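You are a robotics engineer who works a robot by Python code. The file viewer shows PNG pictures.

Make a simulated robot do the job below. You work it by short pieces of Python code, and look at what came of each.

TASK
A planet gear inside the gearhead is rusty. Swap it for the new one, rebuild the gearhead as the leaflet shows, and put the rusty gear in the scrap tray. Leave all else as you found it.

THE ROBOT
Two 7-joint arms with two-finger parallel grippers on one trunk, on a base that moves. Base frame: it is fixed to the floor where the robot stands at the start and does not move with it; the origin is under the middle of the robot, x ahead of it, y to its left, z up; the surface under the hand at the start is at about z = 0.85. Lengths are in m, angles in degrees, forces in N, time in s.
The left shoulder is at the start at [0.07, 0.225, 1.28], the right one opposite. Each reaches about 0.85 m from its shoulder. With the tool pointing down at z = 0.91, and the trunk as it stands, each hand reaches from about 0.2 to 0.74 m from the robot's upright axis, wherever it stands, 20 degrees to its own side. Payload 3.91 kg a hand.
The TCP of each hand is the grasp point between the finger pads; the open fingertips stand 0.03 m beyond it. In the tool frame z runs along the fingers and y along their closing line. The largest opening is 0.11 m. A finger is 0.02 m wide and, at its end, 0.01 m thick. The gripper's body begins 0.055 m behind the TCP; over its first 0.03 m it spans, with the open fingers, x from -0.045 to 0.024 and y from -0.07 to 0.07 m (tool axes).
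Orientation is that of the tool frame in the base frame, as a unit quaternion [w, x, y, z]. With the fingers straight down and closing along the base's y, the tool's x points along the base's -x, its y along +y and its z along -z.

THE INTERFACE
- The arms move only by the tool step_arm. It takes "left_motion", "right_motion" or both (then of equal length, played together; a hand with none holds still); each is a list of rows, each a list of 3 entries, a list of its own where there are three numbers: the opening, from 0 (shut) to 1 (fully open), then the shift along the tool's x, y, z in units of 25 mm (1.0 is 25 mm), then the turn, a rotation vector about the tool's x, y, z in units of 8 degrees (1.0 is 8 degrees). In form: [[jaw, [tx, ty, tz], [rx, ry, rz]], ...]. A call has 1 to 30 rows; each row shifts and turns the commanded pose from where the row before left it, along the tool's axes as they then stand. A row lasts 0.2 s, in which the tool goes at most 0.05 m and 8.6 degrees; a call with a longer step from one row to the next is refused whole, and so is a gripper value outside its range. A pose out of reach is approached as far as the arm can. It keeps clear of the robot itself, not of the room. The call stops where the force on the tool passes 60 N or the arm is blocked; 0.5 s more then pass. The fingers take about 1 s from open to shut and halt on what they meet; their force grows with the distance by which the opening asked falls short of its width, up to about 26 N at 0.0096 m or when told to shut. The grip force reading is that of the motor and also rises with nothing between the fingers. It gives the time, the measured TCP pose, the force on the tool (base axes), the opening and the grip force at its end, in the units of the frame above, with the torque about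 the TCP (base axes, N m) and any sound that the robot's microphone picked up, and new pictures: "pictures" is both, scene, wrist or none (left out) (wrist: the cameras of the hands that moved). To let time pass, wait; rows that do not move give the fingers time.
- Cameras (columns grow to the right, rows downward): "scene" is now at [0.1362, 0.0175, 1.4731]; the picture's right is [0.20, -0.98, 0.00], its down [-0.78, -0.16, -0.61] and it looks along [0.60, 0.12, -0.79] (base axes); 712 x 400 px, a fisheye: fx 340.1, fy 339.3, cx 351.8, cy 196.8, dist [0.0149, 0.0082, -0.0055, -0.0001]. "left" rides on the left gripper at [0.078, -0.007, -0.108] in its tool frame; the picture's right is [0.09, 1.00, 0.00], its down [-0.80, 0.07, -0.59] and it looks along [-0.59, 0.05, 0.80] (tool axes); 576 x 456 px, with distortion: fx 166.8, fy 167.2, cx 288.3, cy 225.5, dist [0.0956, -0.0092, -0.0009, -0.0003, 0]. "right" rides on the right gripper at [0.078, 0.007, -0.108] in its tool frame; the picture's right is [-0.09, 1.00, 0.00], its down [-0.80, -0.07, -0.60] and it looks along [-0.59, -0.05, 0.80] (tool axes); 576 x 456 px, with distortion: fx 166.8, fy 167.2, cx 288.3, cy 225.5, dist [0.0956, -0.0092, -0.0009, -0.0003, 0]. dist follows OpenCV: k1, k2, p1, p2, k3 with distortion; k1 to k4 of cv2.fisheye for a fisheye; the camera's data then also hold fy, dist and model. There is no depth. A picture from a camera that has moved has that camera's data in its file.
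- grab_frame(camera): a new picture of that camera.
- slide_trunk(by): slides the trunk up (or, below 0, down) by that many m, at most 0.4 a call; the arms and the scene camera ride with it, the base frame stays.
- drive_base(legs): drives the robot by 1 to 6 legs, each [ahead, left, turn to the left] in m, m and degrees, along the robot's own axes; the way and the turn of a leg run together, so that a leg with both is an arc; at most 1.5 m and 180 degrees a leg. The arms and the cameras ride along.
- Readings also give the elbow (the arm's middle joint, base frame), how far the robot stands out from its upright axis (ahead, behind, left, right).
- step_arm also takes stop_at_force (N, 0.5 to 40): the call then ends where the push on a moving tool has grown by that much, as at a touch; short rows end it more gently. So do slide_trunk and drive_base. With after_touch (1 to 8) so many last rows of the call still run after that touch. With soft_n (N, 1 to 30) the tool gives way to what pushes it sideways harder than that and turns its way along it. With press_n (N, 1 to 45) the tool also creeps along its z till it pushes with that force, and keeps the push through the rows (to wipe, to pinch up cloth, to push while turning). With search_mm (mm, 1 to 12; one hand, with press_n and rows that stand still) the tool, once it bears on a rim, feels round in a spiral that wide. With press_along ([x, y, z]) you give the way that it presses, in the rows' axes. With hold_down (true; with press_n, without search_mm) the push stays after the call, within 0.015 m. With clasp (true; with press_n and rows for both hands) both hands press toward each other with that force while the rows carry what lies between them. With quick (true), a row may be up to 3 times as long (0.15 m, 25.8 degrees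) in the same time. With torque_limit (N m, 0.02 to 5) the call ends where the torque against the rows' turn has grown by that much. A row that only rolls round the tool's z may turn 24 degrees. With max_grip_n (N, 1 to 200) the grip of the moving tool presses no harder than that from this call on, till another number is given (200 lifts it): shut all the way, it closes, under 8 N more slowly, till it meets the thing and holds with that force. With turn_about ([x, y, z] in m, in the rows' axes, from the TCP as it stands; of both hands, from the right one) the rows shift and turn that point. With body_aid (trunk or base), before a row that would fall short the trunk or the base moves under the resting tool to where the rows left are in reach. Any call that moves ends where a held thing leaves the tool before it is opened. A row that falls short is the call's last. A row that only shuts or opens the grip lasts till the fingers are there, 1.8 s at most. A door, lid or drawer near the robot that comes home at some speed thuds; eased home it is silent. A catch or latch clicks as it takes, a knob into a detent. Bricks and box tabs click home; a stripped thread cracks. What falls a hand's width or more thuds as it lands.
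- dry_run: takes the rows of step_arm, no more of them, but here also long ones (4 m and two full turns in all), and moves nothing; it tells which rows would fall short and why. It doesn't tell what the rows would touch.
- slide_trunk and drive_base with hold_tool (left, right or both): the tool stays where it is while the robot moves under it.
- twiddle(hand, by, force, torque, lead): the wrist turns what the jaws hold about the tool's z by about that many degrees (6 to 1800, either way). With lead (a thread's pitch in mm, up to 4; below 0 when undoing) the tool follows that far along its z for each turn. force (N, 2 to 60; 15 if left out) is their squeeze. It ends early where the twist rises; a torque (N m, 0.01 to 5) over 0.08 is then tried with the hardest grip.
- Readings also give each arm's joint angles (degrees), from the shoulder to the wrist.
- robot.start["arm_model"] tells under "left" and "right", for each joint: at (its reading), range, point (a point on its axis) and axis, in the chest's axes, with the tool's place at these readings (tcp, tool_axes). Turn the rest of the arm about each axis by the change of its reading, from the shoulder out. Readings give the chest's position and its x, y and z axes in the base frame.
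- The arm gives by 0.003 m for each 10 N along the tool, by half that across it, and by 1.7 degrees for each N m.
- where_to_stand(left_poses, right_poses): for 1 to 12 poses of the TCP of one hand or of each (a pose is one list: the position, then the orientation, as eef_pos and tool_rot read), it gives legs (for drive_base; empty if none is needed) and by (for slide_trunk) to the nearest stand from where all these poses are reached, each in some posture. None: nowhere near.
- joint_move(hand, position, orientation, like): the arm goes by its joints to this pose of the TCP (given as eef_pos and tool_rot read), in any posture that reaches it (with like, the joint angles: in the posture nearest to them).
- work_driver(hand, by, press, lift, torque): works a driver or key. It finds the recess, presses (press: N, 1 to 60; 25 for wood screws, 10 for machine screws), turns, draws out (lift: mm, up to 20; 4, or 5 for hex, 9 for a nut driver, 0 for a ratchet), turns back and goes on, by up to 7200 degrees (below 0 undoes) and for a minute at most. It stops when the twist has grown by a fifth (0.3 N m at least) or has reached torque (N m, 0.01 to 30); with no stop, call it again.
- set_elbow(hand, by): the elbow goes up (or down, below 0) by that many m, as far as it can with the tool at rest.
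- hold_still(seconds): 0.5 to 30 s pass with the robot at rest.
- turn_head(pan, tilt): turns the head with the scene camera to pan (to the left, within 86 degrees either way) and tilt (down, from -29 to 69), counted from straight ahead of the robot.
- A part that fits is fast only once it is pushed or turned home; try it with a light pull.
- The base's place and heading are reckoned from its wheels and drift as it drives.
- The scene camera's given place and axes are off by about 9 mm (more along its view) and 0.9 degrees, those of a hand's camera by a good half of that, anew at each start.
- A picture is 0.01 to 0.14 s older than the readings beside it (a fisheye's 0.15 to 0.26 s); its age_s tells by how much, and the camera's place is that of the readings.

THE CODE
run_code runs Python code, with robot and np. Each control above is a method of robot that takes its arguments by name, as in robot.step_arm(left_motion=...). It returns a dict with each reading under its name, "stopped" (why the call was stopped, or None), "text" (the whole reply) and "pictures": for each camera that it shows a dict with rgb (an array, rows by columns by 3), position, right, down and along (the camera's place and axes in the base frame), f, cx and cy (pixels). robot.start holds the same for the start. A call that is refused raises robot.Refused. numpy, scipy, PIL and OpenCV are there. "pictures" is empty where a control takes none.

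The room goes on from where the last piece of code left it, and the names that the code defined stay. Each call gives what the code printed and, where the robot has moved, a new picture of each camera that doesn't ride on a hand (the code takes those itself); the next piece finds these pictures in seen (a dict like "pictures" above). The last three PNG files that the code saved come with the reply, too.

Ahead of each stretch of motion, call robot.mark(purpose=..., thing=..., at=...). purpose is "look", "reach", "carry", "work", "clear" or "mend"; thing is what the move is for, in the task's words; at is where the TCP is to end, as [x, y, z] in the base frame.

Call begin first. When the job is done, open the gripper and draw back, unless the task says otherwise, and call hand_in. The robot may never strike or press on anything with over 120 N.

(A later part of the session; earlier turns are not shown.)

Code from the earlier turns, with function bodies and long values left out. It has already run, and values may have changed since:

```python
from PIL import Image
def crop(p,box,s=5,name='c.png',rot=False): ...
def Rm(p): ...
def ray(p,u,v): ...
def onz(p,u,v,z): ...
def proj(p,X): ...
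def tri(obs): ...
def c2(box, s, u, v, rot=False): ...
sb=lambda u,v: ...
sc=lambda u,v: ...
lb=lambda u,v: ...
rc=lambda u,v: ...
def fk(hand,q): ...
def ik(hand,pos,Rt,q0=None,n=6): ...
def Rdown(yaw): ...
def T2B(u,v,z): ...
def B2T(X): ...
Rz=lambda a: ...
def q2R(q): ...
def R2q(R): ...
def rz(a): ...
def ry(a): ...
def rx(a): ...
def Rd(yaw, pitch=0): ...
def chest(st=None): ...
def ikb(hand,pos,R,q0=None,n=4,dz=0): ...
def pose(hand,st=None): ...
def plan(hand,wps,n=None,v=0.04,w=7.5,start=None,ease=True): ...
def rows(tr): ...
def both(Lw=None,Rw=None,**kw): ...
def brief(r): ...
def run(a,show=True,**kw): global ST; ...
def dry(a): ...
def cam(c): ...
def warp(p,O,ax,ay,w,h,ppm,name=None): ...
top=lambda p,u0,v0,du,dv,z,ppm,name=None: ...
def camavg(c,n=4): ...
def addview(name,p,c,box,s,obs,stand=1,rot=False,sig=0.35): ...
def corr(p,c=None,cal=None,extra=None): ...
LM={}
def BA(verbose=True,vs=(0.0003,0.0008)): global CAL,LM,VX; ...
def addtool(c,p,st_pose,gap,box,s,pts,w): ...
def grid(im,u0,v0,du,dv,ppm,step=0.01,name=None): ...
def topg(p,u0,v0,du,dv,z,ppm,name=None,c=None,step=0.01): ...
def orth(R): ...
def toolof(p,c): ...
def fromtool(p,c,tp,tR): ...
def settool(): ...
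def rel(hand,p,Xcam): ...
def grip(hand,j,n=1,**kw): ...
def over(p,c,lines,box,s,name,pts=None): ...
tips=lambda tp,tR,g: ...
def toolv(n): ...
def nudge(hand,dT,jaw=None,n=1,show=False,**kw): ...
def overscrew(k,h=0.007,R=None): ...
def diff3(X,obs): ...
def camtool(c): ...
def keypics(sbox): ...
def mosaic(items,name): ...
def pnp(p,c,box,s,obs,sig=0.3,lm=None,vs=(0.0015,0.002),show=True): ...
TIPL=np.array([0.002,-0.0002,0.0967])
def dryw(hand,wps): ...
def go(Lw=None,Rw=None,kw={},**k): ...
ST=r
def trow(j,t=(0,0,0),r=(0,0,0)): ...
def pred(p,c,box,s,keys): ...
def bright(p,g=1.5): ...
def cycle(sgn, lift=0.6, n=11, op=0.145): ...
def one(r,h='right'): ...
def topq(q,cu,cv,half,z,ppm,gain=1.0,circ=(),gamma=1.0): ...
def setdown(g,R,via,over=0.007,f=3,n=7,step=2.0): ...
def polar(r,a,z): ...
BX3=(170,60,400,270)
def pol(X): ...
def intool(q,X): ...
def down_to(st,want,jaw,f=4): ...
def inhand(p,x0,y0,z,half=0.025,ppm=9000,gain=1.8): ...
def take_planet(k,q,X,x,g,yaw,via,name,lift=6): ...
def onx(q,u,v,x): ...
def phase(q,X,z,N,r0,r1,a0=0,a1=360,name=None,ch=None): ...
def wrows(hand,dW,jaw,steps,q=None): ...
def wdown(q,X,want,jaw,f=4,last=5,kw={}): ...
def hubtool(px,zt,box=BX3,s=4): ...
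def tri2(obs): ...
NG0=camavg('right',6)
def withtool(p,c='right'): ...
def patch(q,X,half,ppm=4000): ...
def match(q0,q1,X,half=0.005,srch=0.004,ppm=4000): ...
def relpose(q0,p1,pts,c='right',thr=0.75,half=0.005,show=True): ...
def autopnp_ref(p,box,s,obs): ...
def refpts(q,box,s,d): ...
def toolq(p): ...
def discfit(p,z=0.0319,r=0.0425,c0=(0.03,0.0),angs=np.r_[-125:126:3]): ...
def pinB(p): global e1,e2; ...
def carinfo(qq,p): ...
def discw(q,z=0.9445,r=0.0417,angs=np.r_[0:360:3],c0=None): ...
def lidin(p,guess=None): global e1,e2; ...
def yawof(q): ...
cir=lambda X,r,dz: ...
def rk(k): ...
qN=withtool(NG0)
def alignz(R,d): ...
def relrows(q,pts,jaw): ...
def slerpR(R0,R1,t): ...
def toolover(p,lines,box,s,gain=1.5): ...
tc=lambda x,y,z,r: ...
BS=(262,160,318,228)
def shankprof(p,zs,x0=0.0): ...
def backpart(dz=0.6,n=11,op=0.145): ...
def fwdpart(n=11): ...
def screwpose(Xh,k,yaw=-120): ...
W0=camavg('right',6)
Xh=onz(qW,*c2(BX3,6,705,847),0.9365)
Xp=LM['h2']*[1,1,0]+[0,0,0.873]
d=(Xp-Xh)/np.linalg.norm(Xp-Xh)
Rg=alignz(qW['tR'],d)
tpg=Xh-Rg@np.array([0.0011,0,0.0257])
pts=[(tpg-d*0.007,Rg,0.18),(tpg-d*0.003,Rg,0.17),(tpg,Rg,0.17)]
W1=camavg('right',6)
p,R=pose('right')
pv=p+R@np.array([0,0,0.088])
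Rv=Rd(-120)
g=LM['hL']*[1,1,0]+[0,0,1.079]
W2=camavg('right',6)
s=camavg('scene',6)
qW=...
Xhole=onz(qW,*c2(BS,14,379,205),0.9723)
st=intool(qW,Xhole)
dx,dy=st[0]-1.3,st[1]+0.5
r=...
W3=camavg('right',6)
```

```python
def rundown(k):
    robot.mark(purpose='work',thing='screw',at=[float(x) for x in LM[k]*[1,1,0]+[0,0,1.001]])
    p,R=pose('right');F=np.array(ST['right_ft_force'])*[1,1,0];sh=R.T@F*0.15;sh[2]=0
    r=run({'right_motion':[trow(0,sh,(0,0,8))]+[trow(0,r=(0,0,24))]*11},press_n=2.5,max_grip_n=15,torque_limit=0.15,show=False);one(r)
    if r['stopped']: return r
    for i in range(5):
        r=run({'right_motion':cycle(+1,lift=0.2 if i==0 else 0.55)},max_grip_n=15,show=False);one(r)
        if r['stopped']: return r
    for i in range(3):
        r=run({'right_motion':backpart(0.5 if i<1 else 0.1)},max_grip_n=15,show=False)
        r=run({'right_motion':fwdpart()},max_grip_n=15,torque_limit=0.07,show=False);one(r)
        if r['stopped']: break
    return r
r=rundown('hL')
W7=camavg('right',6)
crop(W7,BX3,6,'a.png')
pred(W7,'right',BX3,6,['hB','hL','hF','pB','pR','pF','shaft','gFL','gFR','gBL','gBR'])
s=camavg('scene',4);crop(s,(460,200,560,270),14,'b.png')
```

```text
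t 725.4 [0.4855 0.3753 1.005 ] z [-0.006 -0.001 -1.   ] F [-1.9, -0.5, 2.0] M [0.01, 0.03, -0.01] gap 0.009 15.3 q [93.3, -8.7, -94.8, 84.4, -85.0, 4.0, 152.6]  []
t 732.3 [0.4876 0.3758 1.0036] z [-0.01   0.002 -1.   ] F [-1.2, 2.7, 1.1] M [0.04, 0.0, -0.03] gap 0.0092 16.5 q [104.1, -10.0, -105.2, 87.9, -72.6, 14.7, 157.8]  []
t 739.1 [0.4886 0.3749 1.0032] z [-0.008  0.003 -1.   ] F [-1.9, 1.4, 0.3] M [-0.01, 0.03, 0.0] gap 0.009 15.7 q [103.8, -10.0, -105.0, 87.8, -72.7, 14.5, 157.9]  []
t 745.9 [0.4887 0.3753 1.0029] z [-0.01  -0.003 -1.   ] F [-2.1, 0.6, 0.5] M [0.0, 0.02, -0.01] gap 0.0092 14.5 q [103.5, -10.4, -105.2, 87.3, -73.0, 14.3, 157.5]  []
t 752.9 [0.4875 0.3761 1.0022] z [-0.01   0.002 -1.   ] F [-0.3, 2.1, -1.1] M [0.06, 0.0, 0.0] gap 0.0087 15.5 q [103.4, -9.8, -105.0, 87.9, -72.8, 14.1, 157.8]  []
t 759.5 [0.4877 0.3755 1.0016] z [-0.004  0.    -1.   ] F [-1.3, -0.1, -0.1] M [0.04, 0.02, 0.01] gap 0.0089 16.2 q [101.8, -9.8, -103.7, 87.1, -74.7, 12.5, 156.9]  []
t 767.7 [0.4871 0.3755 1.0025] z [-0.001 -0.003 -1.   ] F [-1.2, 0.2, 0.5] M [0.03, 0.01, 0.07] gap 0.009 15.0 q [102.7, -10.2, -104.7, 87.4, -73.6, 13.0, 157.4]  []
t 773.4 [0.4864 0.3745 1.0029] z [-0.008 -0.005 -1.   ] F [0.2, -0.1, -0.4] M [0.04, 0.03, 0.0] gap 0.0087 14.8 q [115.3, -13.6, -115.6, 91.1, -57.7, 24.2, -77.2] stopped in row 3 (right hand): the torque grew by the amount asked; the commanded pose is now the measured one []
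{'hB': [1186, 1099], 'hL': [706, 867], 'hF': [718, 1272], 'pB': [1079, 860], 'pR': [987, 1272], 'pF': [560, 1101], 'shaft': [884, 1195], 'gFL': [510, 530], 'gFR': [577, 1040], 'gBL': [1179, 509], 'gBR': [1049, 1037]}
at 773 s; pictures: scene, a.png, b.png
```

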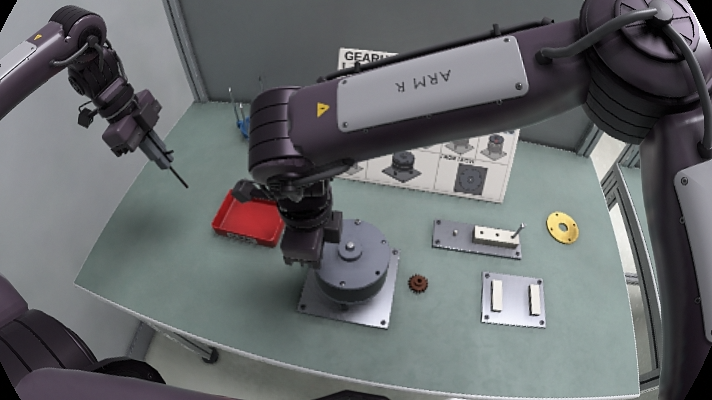

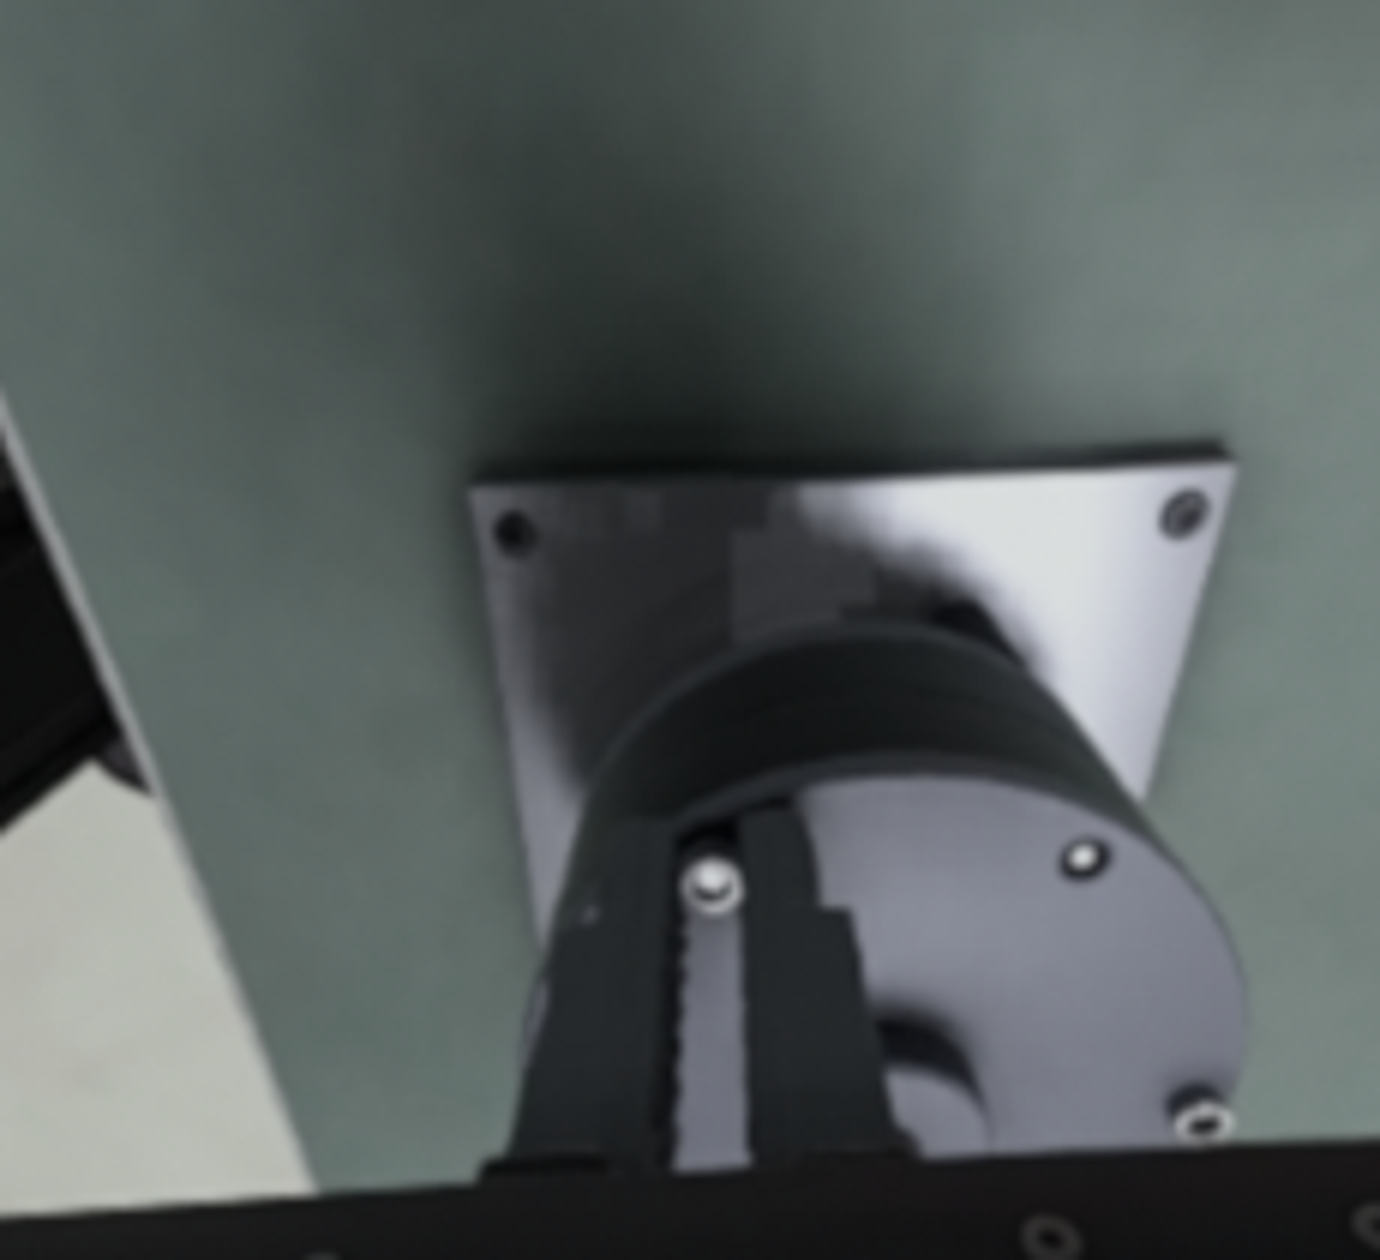

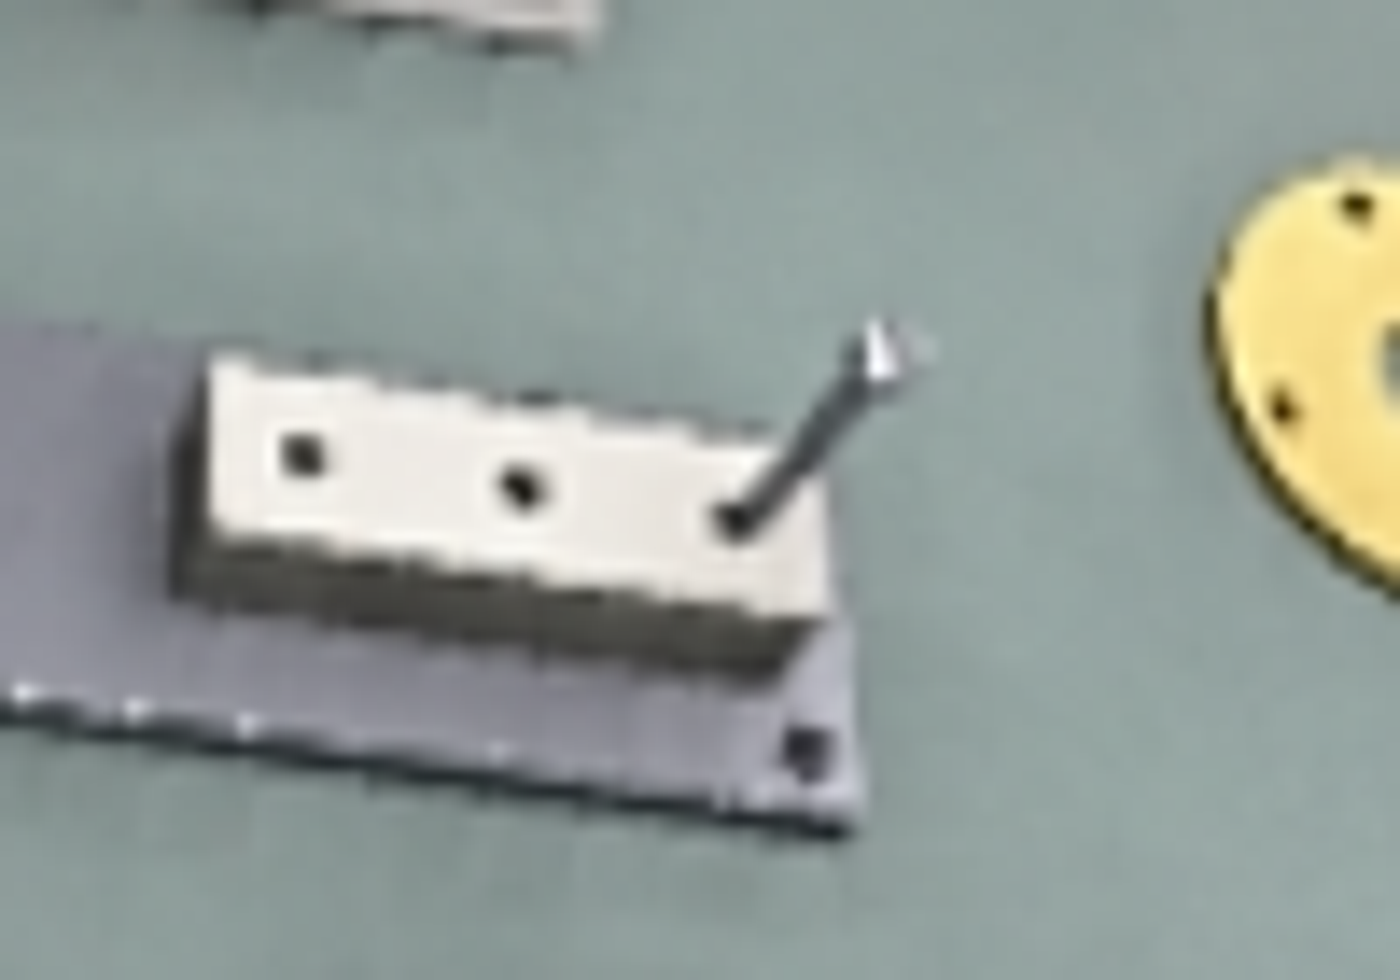

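```python
qs=corr(s,'scene');bx=(460,200,560,270)
Xa3=onz(qs,*c2(bx,14,735,520),LM['h3'][2]);Xh3=onz(qs,*c2(bx,14,893,348),0.9365)+(LM['h3']-Xa3);print(B2T(Xh3).round(4),B2T(LM['h3']).round(4),B2T(LM['h3']-Xa3).round(4))
print('from hand cam',B2T(onz(qN,*proj(qN,Xh3)[0],0.9365)).round(4),proj(qN,Xh3))
bx2=(230,0,370,70);crop(NG0,bx2,8,'c.png')
g,Rg,d=screwpose(Xh3,'h3');print('lean',B2T(d).round(3))
assert abs(d[2])>0.994
g=g-np.array([0,0,0.003])
p,R=pose('right')
robot.mark(purpose='clear',thing='screw',at=[float(x) for x in p+[0,0,0.03]])
r=run({'right_motion':[trow(0.16),trow(0.18,(0,0,-5))]},max_grip_n=200,show=False)
robot.mark(purpose='reach',thing='screw',at=[float(x) for x in g])
r=go(Rw=[(p+[0,0,0.04],R,0.2),(T2B(0.53,0.27,1.05),Rd(-98),0.2),(T2B(0.63,0.05,1.025),Rd(-115),0.2),(g-d*0.04,Rg,0.2),(g-d*0.012,Rg,0.19,0.012)],kw=dict(show=False));one(r)
W0=camavg('right',6)
crop(W0,BX3,6,'a.png')
pred(W0,'right',BX3,6,['h1','h2','h3','rFL','rBL','rFR','kBL','kBR','kFL','kFR'])
```

```text
[ 0.6481 -0.0038  0.9365] [0.6501 0.0009 0.8852] [0.001  0.0006 0.    ]
from hand cam [ 0.6481 -0.0038  0.9365] [[ 359.74531101 -170.15602376]]
lean [ 0.031  0.073 -0.997]
t 777.9 [ 0.6464 -0.0084  0.9684] z [ 0.03   0.079 -0.996] F [-0.1, 0.2, 0.2] M [0.01, 0.02, 0.01] gap 0.0216 0.1 q [107.6, 42.2, -125.6, 88.6, -62.1, 15.3, -104.3]  []
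{'h1': [466, 363], 'h2': [598, 563], 'h3': [705, 723], 'rFL': [-77, -209], 'rBL': [150, -550], 'rFR': [664, 822], 'kBL': [263, 702], 'kBR': [591, 1069], 'kFL': [0, 898], 'kFR': [353, 1198]}
at 778 s; pictures: scene, c.png, a.png
```

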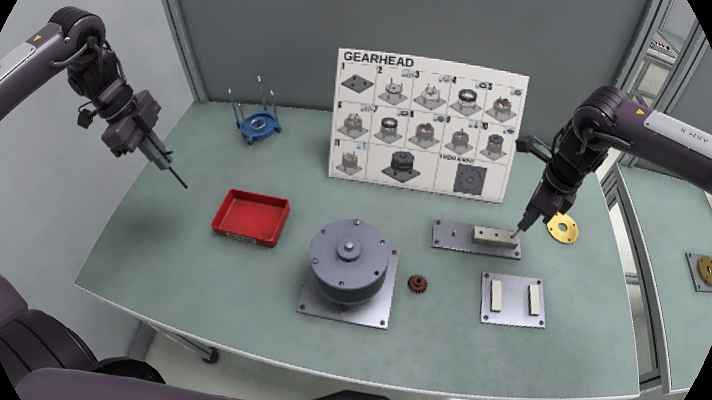

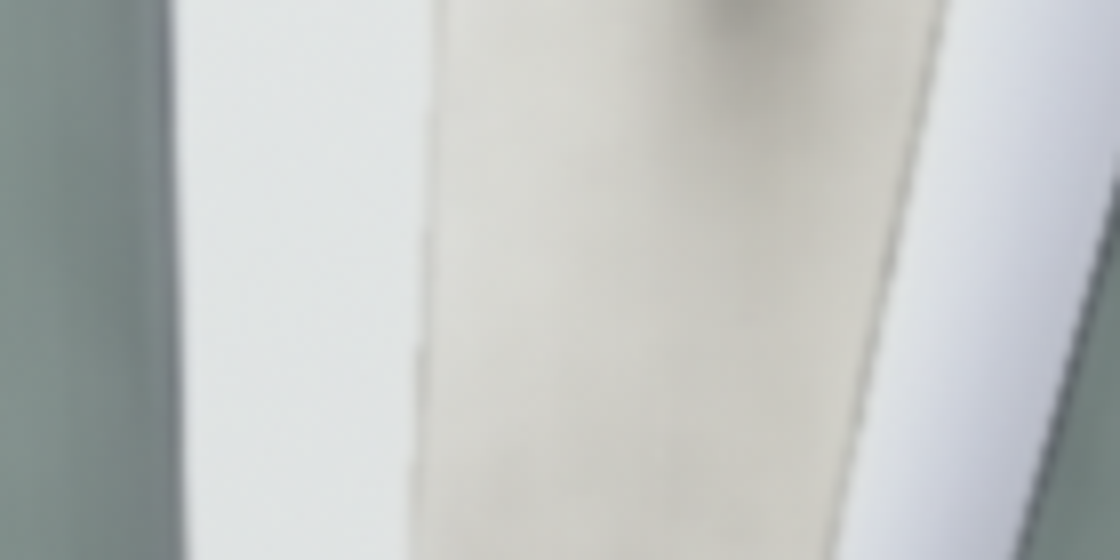

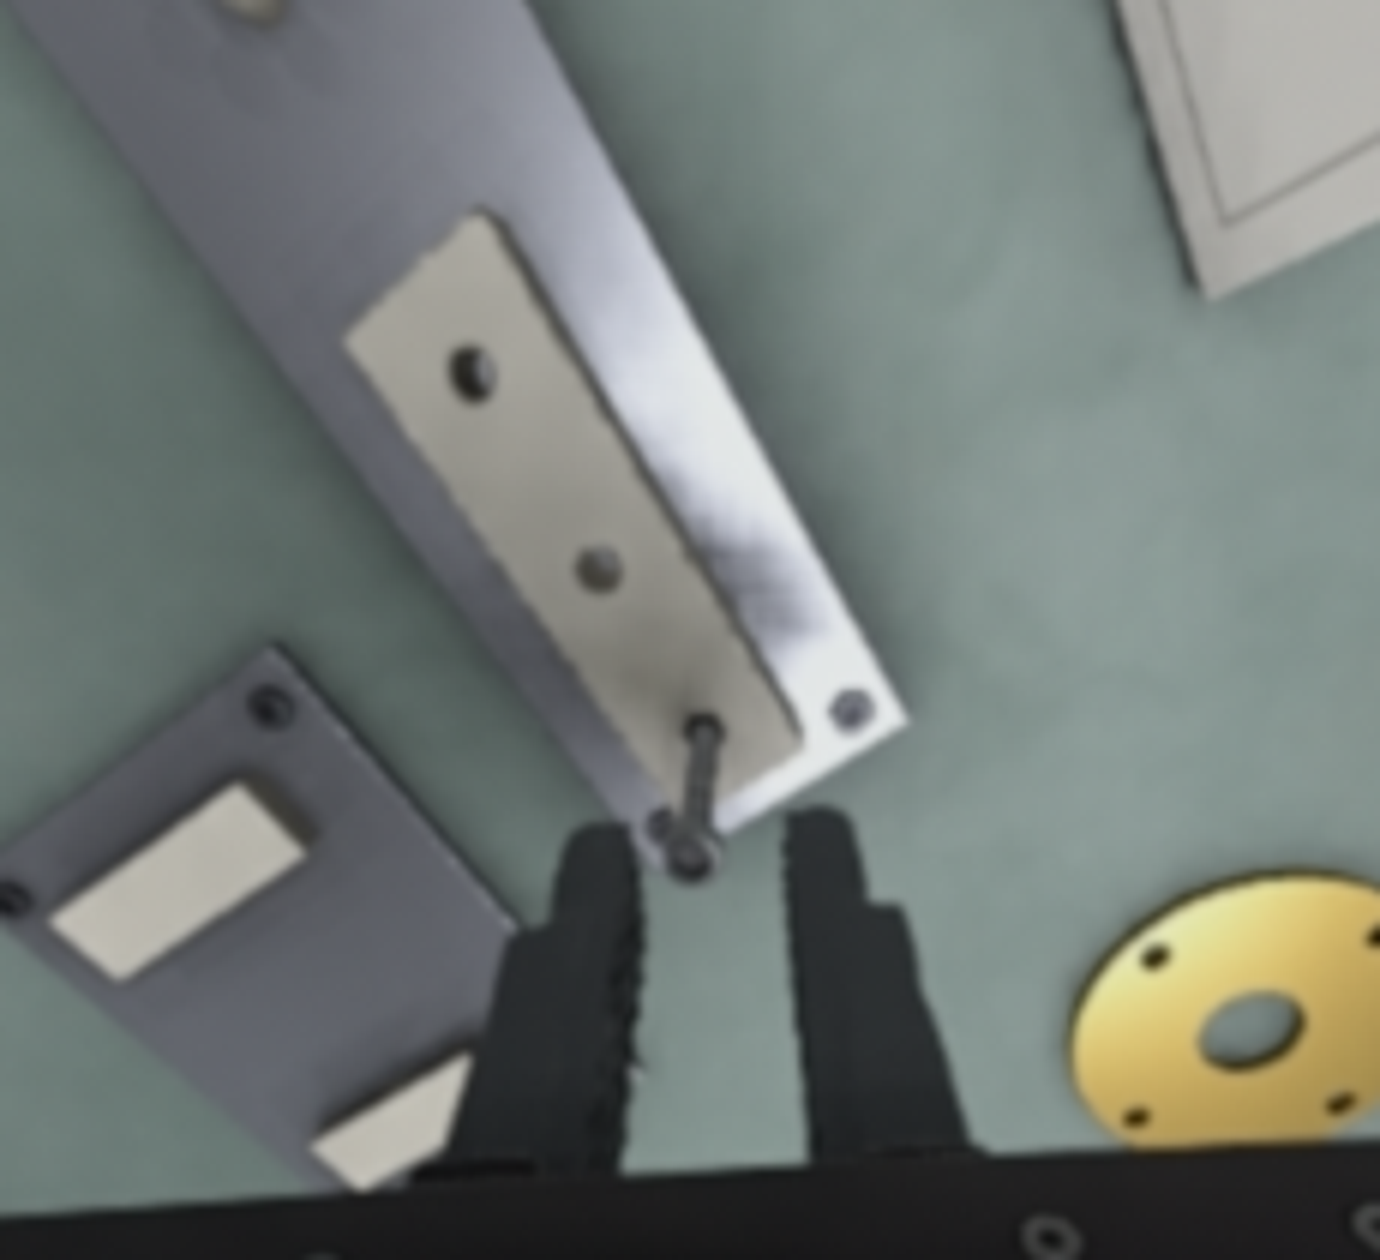

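```python
qW=pnp(W0,'right',BX3,6,{'kBL':(270,706),'kFL':(9,899),'h1':(473,374),'h2':(599,569),'h3':(704,729)},vs=(.002,.002))
Xh=onz(qW,*c2(BX3,6,691,857),0.9365);print(B2T(Xh).round(4),intool(qW,Xh).round(2))
Xp=LM['h3']*[1,1,0]+[0,0,0.873];d=(Xp-Xh)/np.linalg.norm(Xp-Xh);Rg=alignz(qW['tR'],d);print(B2T(d).round(3),B2T(qW['tR'][:,2]).round(3))
tpg=Xh-Rg@np.array([0.0011,0,0.0257])
pts=[(tpg-d*0.007,Rg,0.18),(tpg-d*0.003,Rg,0.17),(tpg,Rg,0.17)]
r=run({'right_motion':relrows(qW,pts,0.18)},stop_at_force=2.5,show=False);one(r)
W1=camavg('right',6)
Image.fromarray(toolover(W1,[tc(1.1,0,25.7,4.25),tc(1.1,0,77,2.5),[np.array([1.1,0,z])/1000 for z in (30,50,76)]],(262,165,318,228),14,1.2)).save('a.png')
```

```text
pnp res [-0.2, 0.0, -0.0, -0.0, -0.3, 0.1, 0.2, 0.1, 0.3, -0.3] d mm [1.3 0.8 2.3] TCP [ 0.6483 -0.0078  0.9718]
[ 0.6462 -0.003   0.9365] [ 0.33 -3.62 35.48]
[ 0.06   0.06  -0.996] [ 0.026  0.078 -0.997]
t 779.0 [ 0.6418 -0.0047  0.9609] z [ 0.061  0.061 -0.996] F [0.0, -0.2, 0.0] M [0.0, 0.01, 0.01] gap 0.0186 0.1 q [107.0, 43.2, -125.7, 91.4, -60.6, 11.3, -102.8]  []
at 779 s; pictures: scene, a.png
```

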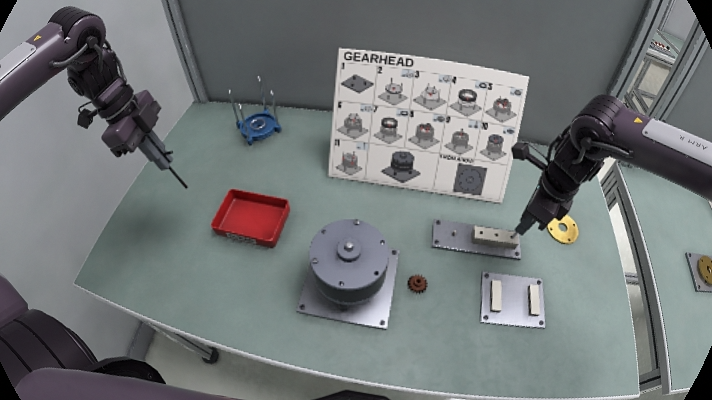

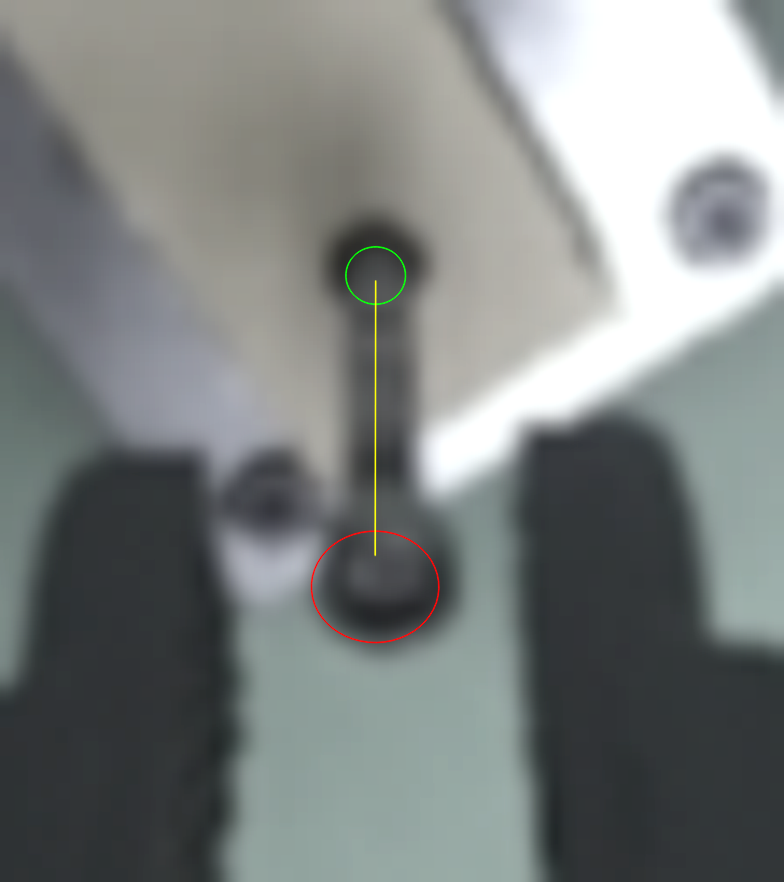

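```python
r=run({'right_motion':[trow(0.15,(0,0.6,0.5)),trow(0)]},max_grip_n=200,show=False);one(r)
assert 0.007<r['right_finger_gap']<0.0105
p,R=pose('right');pv=p+R@np.array([0,0,0.088]);Rv=Rd(-120)
g=LM['hF']*[1,1,0]+[0,0,1.079]
robot.mark(purpose='carry',thing='screw',at=[float(x) for x in LM['hF']*[1,1,0]+[0,0,1.006]])
r=go(Rw=[(pv+[0,0,0.088+0.008],Rv,0,0.006),(pv+[0,0,0.088+0.035],Rv,0,0.012),(T2B(0.625,0.04,1.06),Rd(-112),0),(T2B(0.535,0.19,1.10),Rd(-78),0),(g+[0,0,0.018],Rd(-58),0,0.03),(g,Rd(-58),0,0.01)],kw=dict(show=False));one(r)
W2=camavg('right',6)
crop(W2,BX3,6,'a.png')
pred(W2,'right',BX3,6,['hB','hL','hF','pB','pR','pF','shaft','gFL','gFR','gBL','gBR'])
Image.fromarray(toolover(W2,[tc(1.1,0,25.7,4.25),tc(1.1,0,100.7,2.5),[np.array([1.1,0,z])/1000 for z in (30,50,76,100)]],(262,160,318,228),14,1.4)).save('b.png')
s=camavg('scene',6);crop(s,(320,200,420,300),10,'c.png')
print(shankprof(W2,[45,55,65,75,85,92],1.0))
```

```text
t 780.0 [ 0.6434 -0.0053  0.9597] z [ 0.058  0.058 -0.997] F [-0.3, 0.4, 1.8] M [0.06, 0.01, 0.02] gap 0.0086 25.8 q [106.8, 42.9, -125.7, 91.0, -60.7, 11.5, -102.9]  []
t 783.9 [0.4838 0.2745 1.078 ] z [ 0.005 -0.004 -1.   ] F [-0.1, 0.2, 0.4] M [-0.04, -0.02, -0.01] gap 0.0086 26.2 q [121.8, 8.6, -108.1, 110.4, -66.9, 24.5, -110.0]  []
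{'hB': [1186, 668], 'hL': [1010, 111], 'hF': [711, 695], 'pB': [1283, 319], 'pR': [930, 806], 'pF': [697, 364], 'shaft': [987, 564], 'gFL': [797, -152], 'gFR': [539, 557], 'gBL': [1307, 268], 'gBR': [945, 776]}
[(45, np.float64(0.15), np.float64(6.3)), (55, np.float64(-0.8), np.float64(11.4)), (65, np.float64(0.8), np.float64(8.8)), (75, np.float64(-0.3), np.float64(5.2)), (85, np.float64(-0.35), np.float64(5.5)), (92, np.float64(-0.45), np.float64(5.5))]
at 784 s; pictures: scene, a.png, b.png, c.png
```

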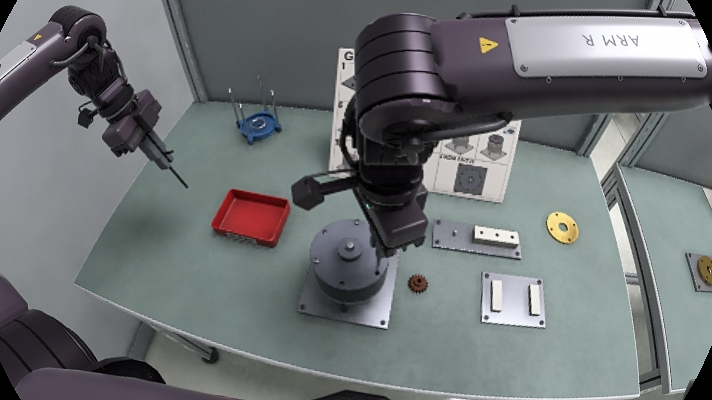

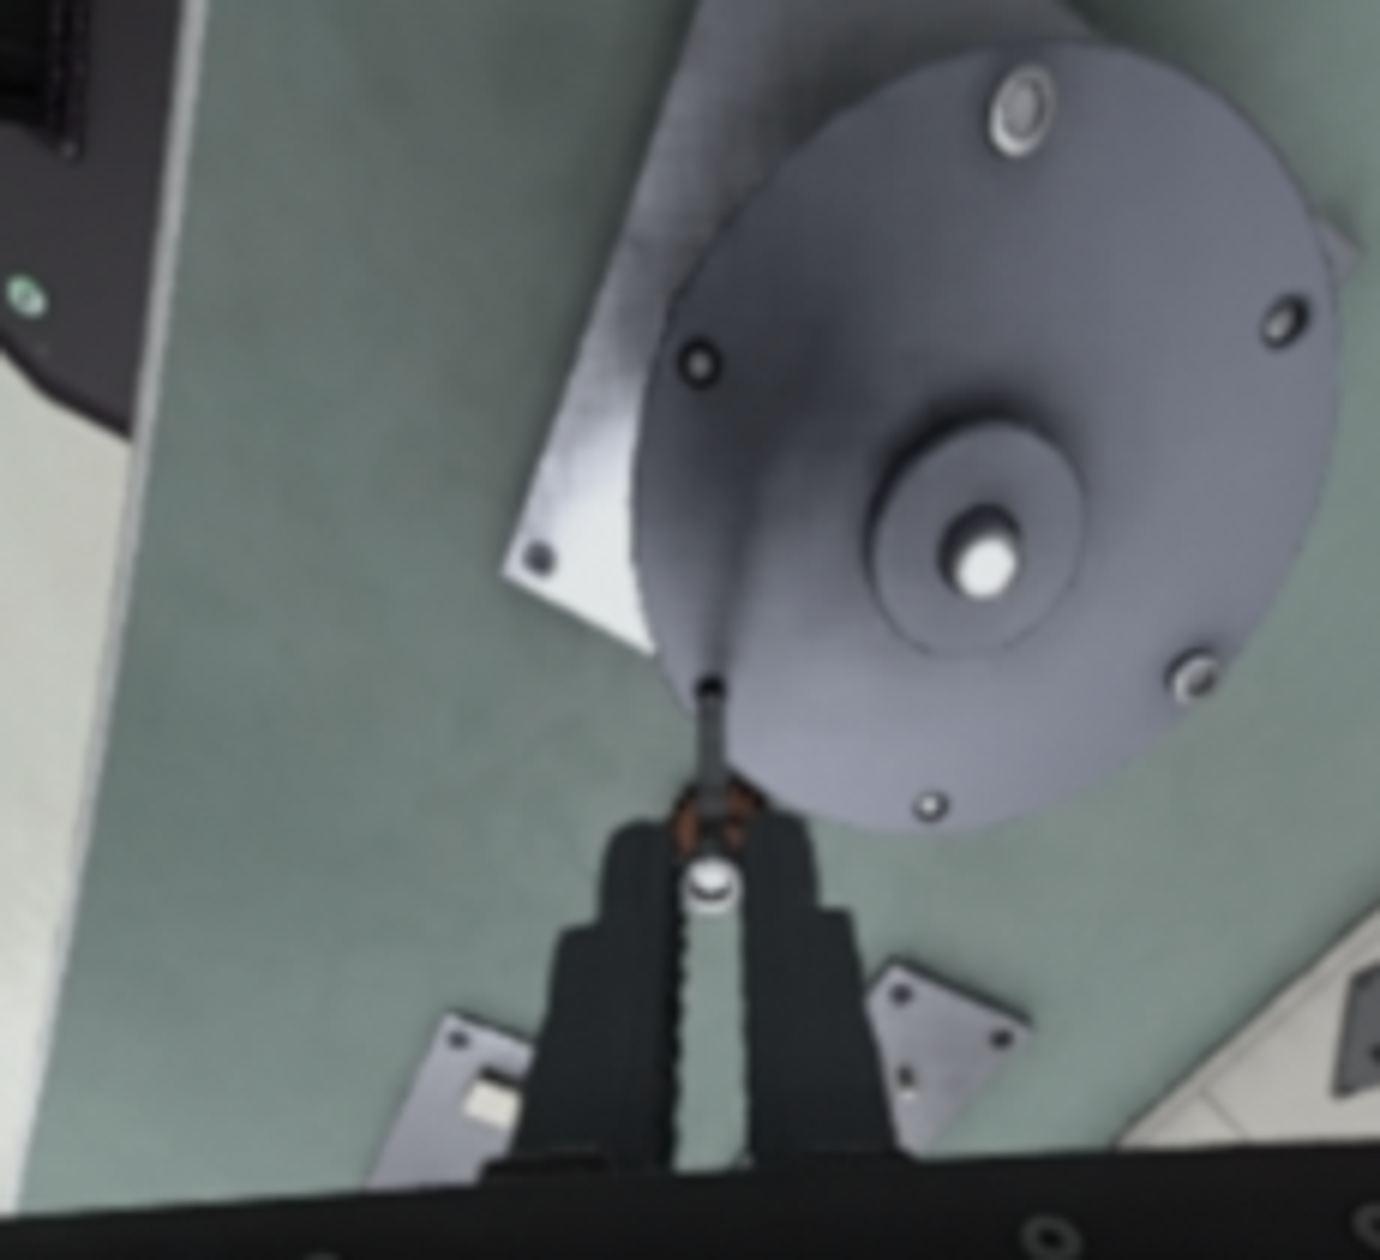

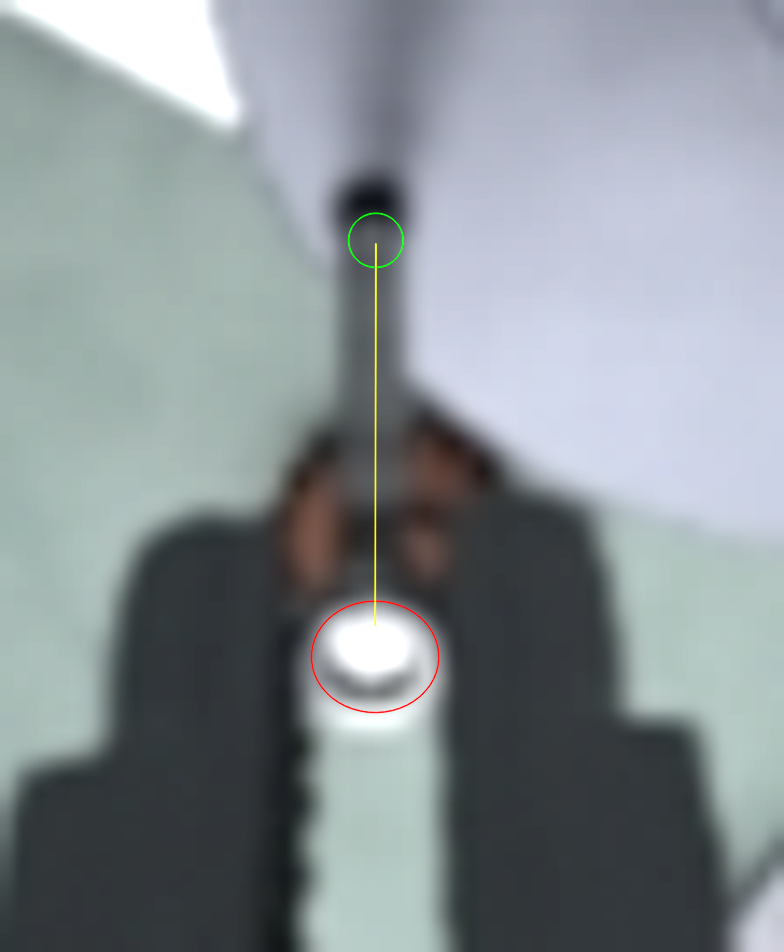

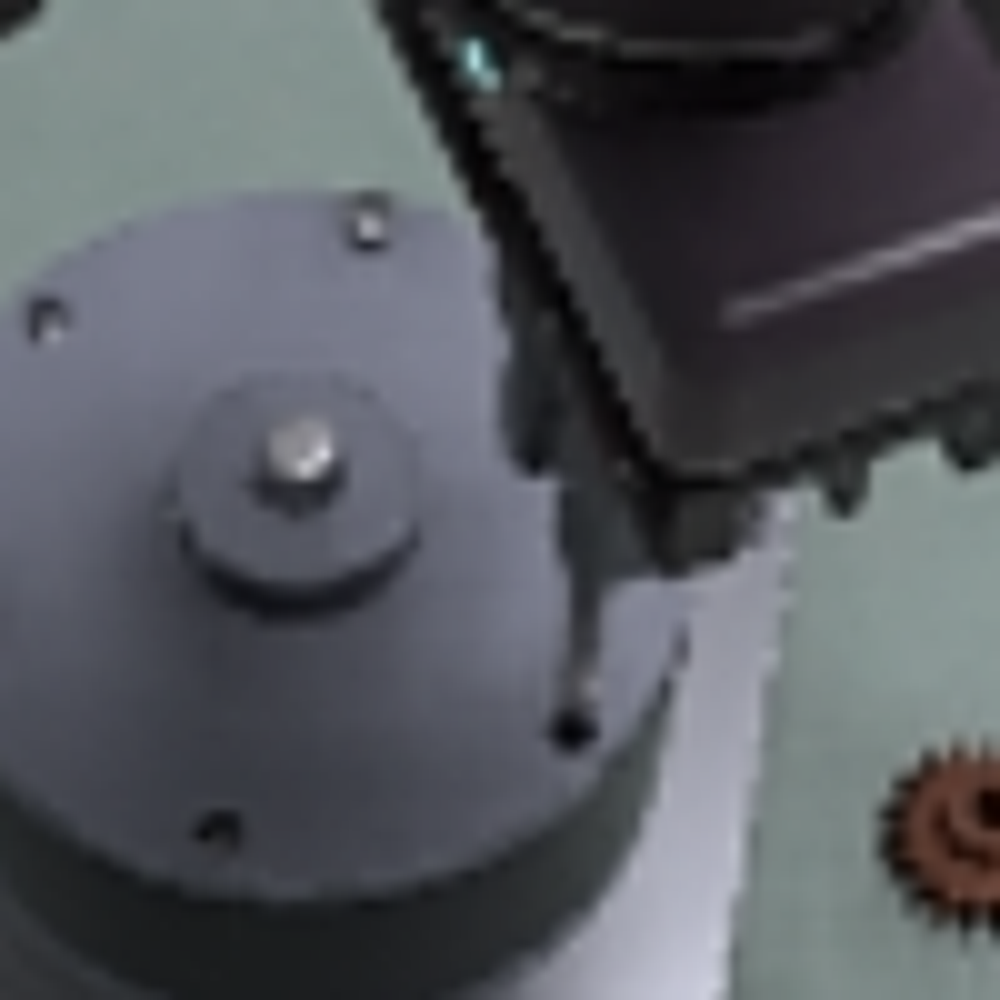

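```python
qW=pnp(W2,'right',BX3,6,{'hF':(710,689),'pB':(1285,321),'pR':(930,805),'pF':(700,363),'gFR':(538,557)},vs=(.003,.003))
Xhole=onz(qW,*c2(BS,14,370,207),0.9723);st=intool(qW,Xhole);print(st.round(2),B2T(qW['tR'][:,2]).round(4))
dx,dy=st[0]-0.5,st[1]+0.4
assert abs(dx)<2.5 and abs(dy)<2
r=run({'right_motion':[trow(0,(dx,dy,2)),trow(0,(0,0,3))]+[trow(0,(0,0,2))]*5},stop_at_force=2.5,show=False);one(r)
if not r['stopped']:
    r=run({'right_motion':[trow(0,(-0.05,0,5))]*11+[trow(0,(0,0,1.5))]*7},stop_at_force=3,show=False);one(r)
W3=camavg('right',6)
crop(W3,BX3,6,'a.png')
pred(W3,'right',BX3,6,['hB','hL','hF','pB','pR','pF','shaft','gFL','gFR','gBL','gBR'])
Image.fromarray(toolover(W3,[tc(1.1,0,25.7,4.25)],(272,185,306,225),22,1.6)).save('b.png')
```

```text
pnp res [0.2, 0.7, -0.2, -0.2, 0.1, 0.1, -0.1, -0.1, 0.2, -0.3] d mm [-0.5 -0.3  0.4] TCP [0.4848 0.2727 1.0797]
[  1.76  -0.45 107.36] [ 0.0037 -0.0027 -1.    ]
t 785.7 [0.4842 0.2754 1.0601] z [ 0.006 -0.006 -1.   ] F [-0.2, -0.3, -0.7] M [-0.04, 0.02, 0.01] gap 0.0086 25.8 q [120.1, 7.8, -109.3, 110.2, -65.9, 22.5, -109.7]  []
t 788.8 [0.4852 0.2733 1.0044] z [ 0.004 -0.006 -1.   ] F [-1.2, -0.4, -1.2] M [-0.02, 0.01, -0.01] gap 0.0086 26.1 q [113.9, 5.9, -114.2, 109.1, -62.2, 15.3, -110.0] stopped in row 13 (right hand): the force on the tool changed by as much as was asked; the commanded pose now lies on the row's line, as far along as the tool got []
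{'hB': [1353, 822], 'hL': [1160, 48], 'hF': [702, 852], 'pB': [1549, 357], 'pR': [992, 985], 'pF': [681, 427], 'shaft': [1102, 714], 'gFL': [820, -285], 'gFR': [494, 630], 'gBL': [1471, 277], 'gBR': [986, 880]}
at 789 s; pictures: scene, a.png, b.png
```

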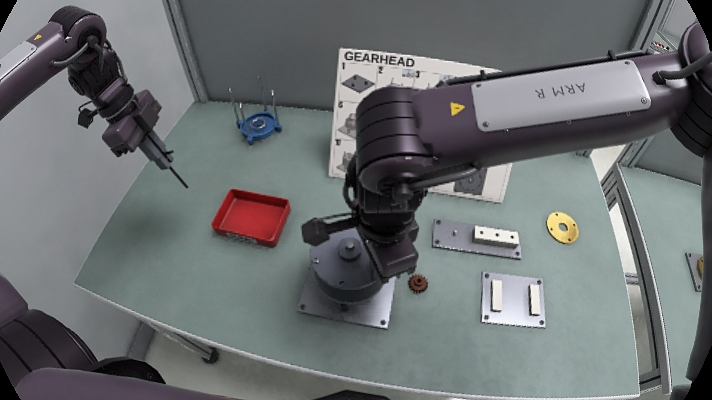

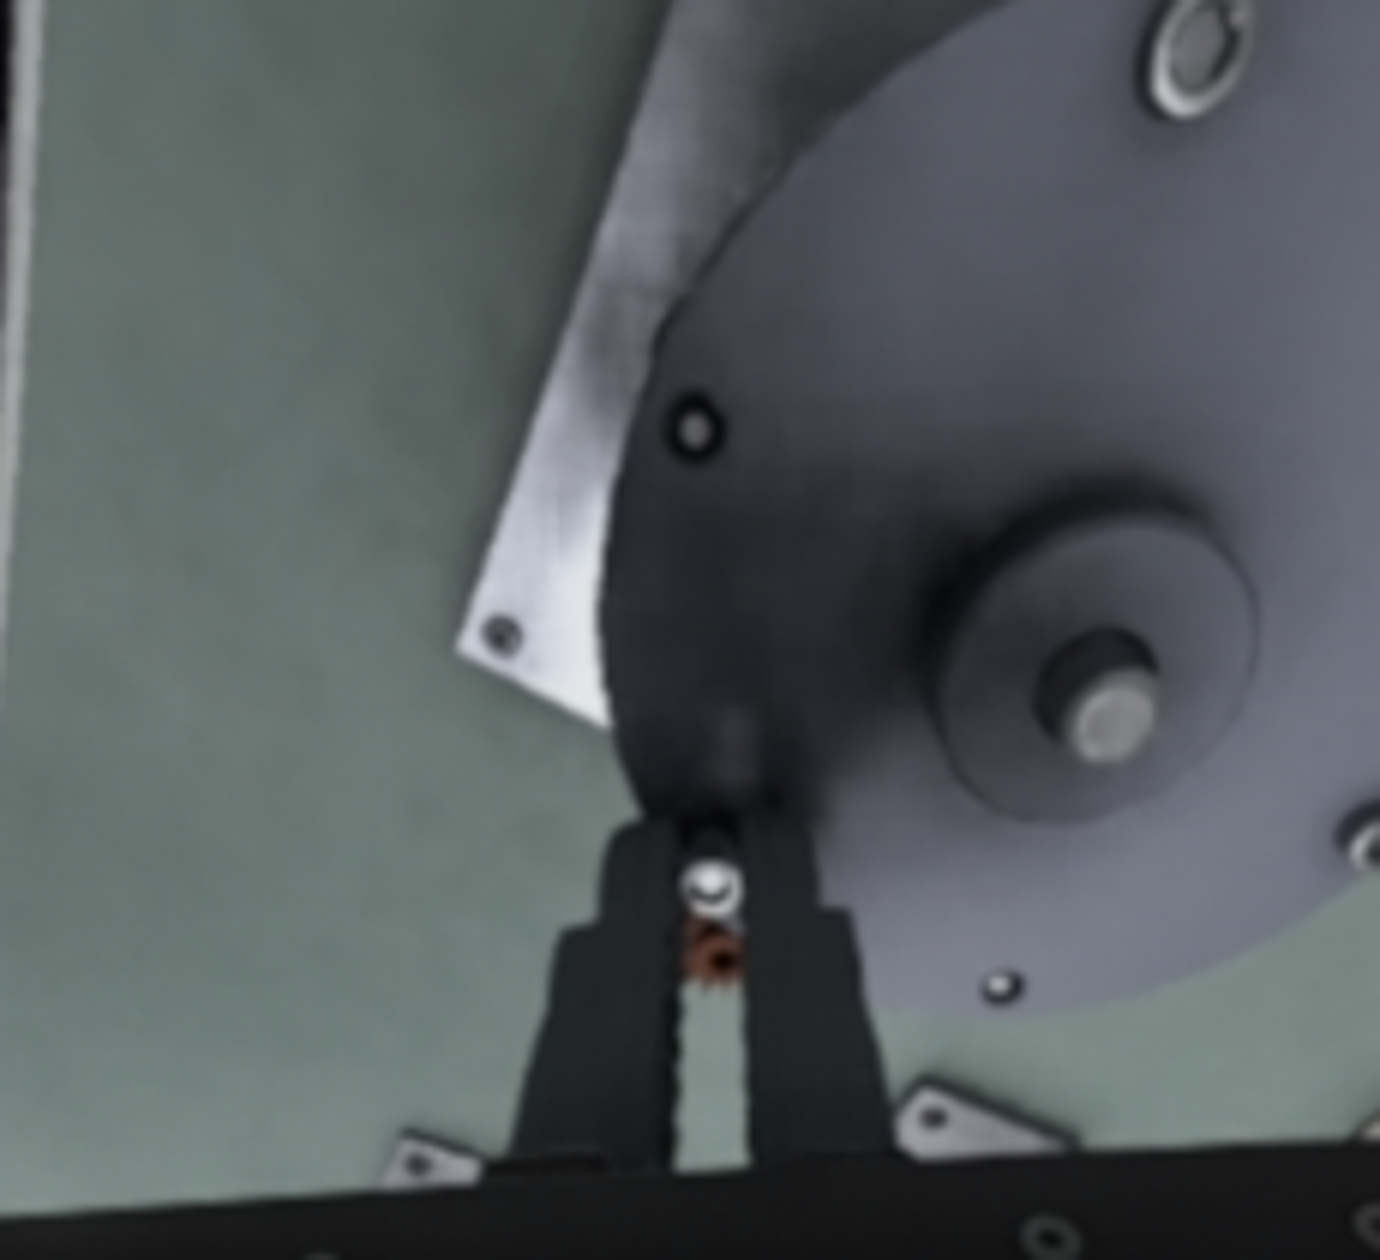

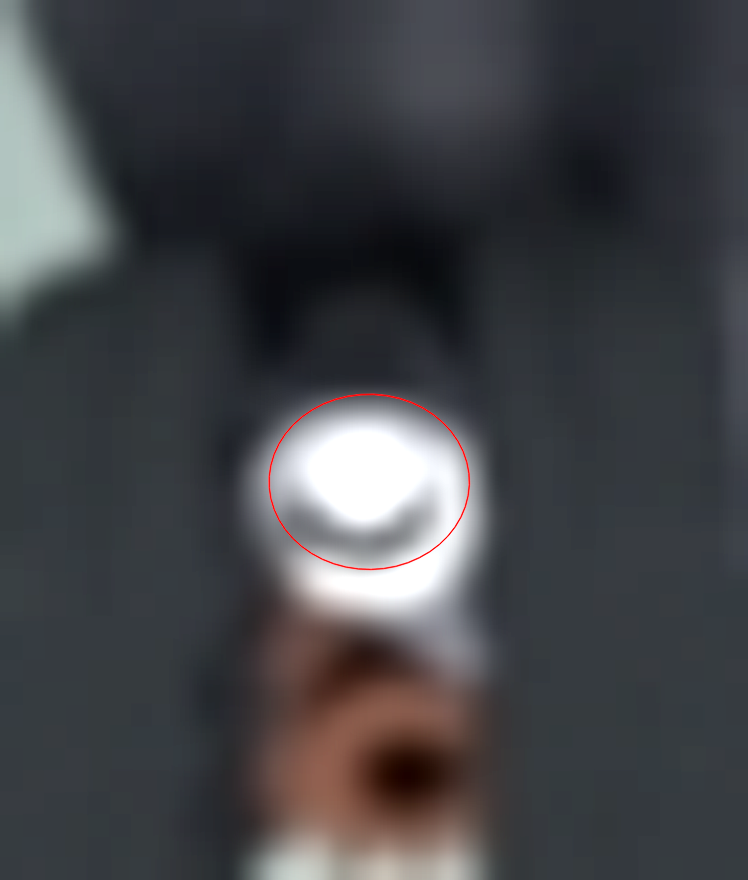

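```python
k='hF'
robot.mark(purpose='work',thing='screw',at=[float(x) for x in LM[k]*[1,1,0]+[0,0,1.001]])
p,R=pose('right');F=np.array(ST['right_ft_force'])*[1,1,0];sh=R.T@F*0.15;sh[2]=0
r=run({'right_motion':[trow(0,sh,(0,0,8))]+[trow(0,r=(0,0,24))]*11},press_n=2.5,max_grip_n=15,torque_limit=0.15,show=False);one(r)
assert not r['stopped']
for i in range(5):
    r=run({'right_motion':cycle(+1,lift=0.0 if i==0 else 0.5)},max_grip_n=15,show=False);one(r)
    assert not r['stopped']
r=run({'right_motion':backpart(0.4)},max_grip_n=15,show=False)
r=run({'right_motion':fwdpart()},max_grip_n=15,torque_limit=0.07,show=False);one(r)
print([robot.grab_frame(camera='right')['right_wrist_torque'] if 'right_wrist_torque' in robot.grab_frame(camera='right') else None for i in range(3)])
W7=camavg('right',6)
crop(W7,BX3,6,'a.png')
pred(W7,'right',BX3,6,['hB','hL','hF','pB','pR','pF','shaft','gFL','gFR','gBL','gBR'])
print(TIPL,{k:B2T(LM[k]).round(4) for k in ['sF','sL','sB','hF','hL','hB']})
```

```text
t 792.1 [0.4841 0.2754 1.0044] z [ 0.001 -0.002 -1.   ] F [-1.4, 1.1, 1.8] M [0.04, 0.02, -0.03] gap 0.0087 15.7 q [93.7, 10.6, -95.0, 105.1, -84.8, 2.0, 154.2]  []
t 799.5 [0.4848 0.2742 1.0022] z [ 0.004 -0.005 -1.   ] F [-1.2, 1.2, 0.4] M [0.04, 0.03, 0.01] gap 0.0088 16.1 q [105.9, 8.1, -107.5, 107.4, -71.1, 10.1, 158.4]  []
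t 806.8 [0.483  0.2737 1.0022] z [ 0.008 -0.003 -1.   ] F [-0.9, 1.7, 0.3] M [0.02, 0.06, 0.0] gap 0.0087 16.1 q [105.2, 8.5, -106.8, 107.6, -71.8, 9.3, 158.5]  []
t 814.1 [0.4832 0.2738 1.0019] z [ 0.004 -0.003 -1.   ] F [-1.0, 0.4, -0.8] M [-0.01, 0.01, 0.0] gap 0.009 16.8 q [104.7, 8.4, -106.7, 107.1, -72.1, 9.4, 158.3]  []
t 821.1 [0.4833 0.2738 1.0017] z [ 0.003 -0.001 -1.   ] F [-2.1, 0.2, 0.8] M [-0.01, 0.01, 0.02] gap 0.0088 16.7 q [104.9, 8.5, -106.9, 107.2, -71.8, 9.5, 158.2]  []
t 827.9 [0.4845 0.2745 1.0016] z [ 0.005 -0.002 -1.   ] F [-2.8, 0.4, 0.9] M [0.04, 0.09, 0.01] gap 0.0091 16.5 q [105.2, 8.5, -106.8, 107.3, -71.8, 9.7, 158.4]  []
t 833.9 [0.4833 0.2743 1.0017] z [-0.002 -0.007 -1.   ] F [-0.2, -0.6, 0.2] M [-0.06, 0.04, -0.03] gap 0.009 16.6 q [122.9, 0.9, -123.5, 110.5, -49.1, 20.3, -45.7] stopped in row 4 (right hand): the torque grew by the amount asked; the commanded pose is now the measured one []
[None, None, None]
{'hB': [1197, 52], 'hL': [165, 85], 'hF': [708, 865], 'pB': [658, -472], 'pR': [1066, 668], 'pF': [334, 684], 'shaft': [687, 473], 'gFL': [126, 145], 'gFR': [609, 807], 'gBL': [877, -703], 'gBR': [1175, 470]}
[ 0.002  -0.0002  0.0967] {'sF': array([0.4845, 0.2729, 0.9773]), 'sL': array([0.4858, 0.3746, 0.9773]), 'sB': array([0.5728, 0.3224, 0.9774]), 'hF': array([0.4845, 0.2729, 0.9723]), 'hL': array([0.4858, 0.3746, 0.9723]), 'hB': array([0.5728, 0.3224, 0.9723])}
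at 834 s; pictures: scene, a.png
```

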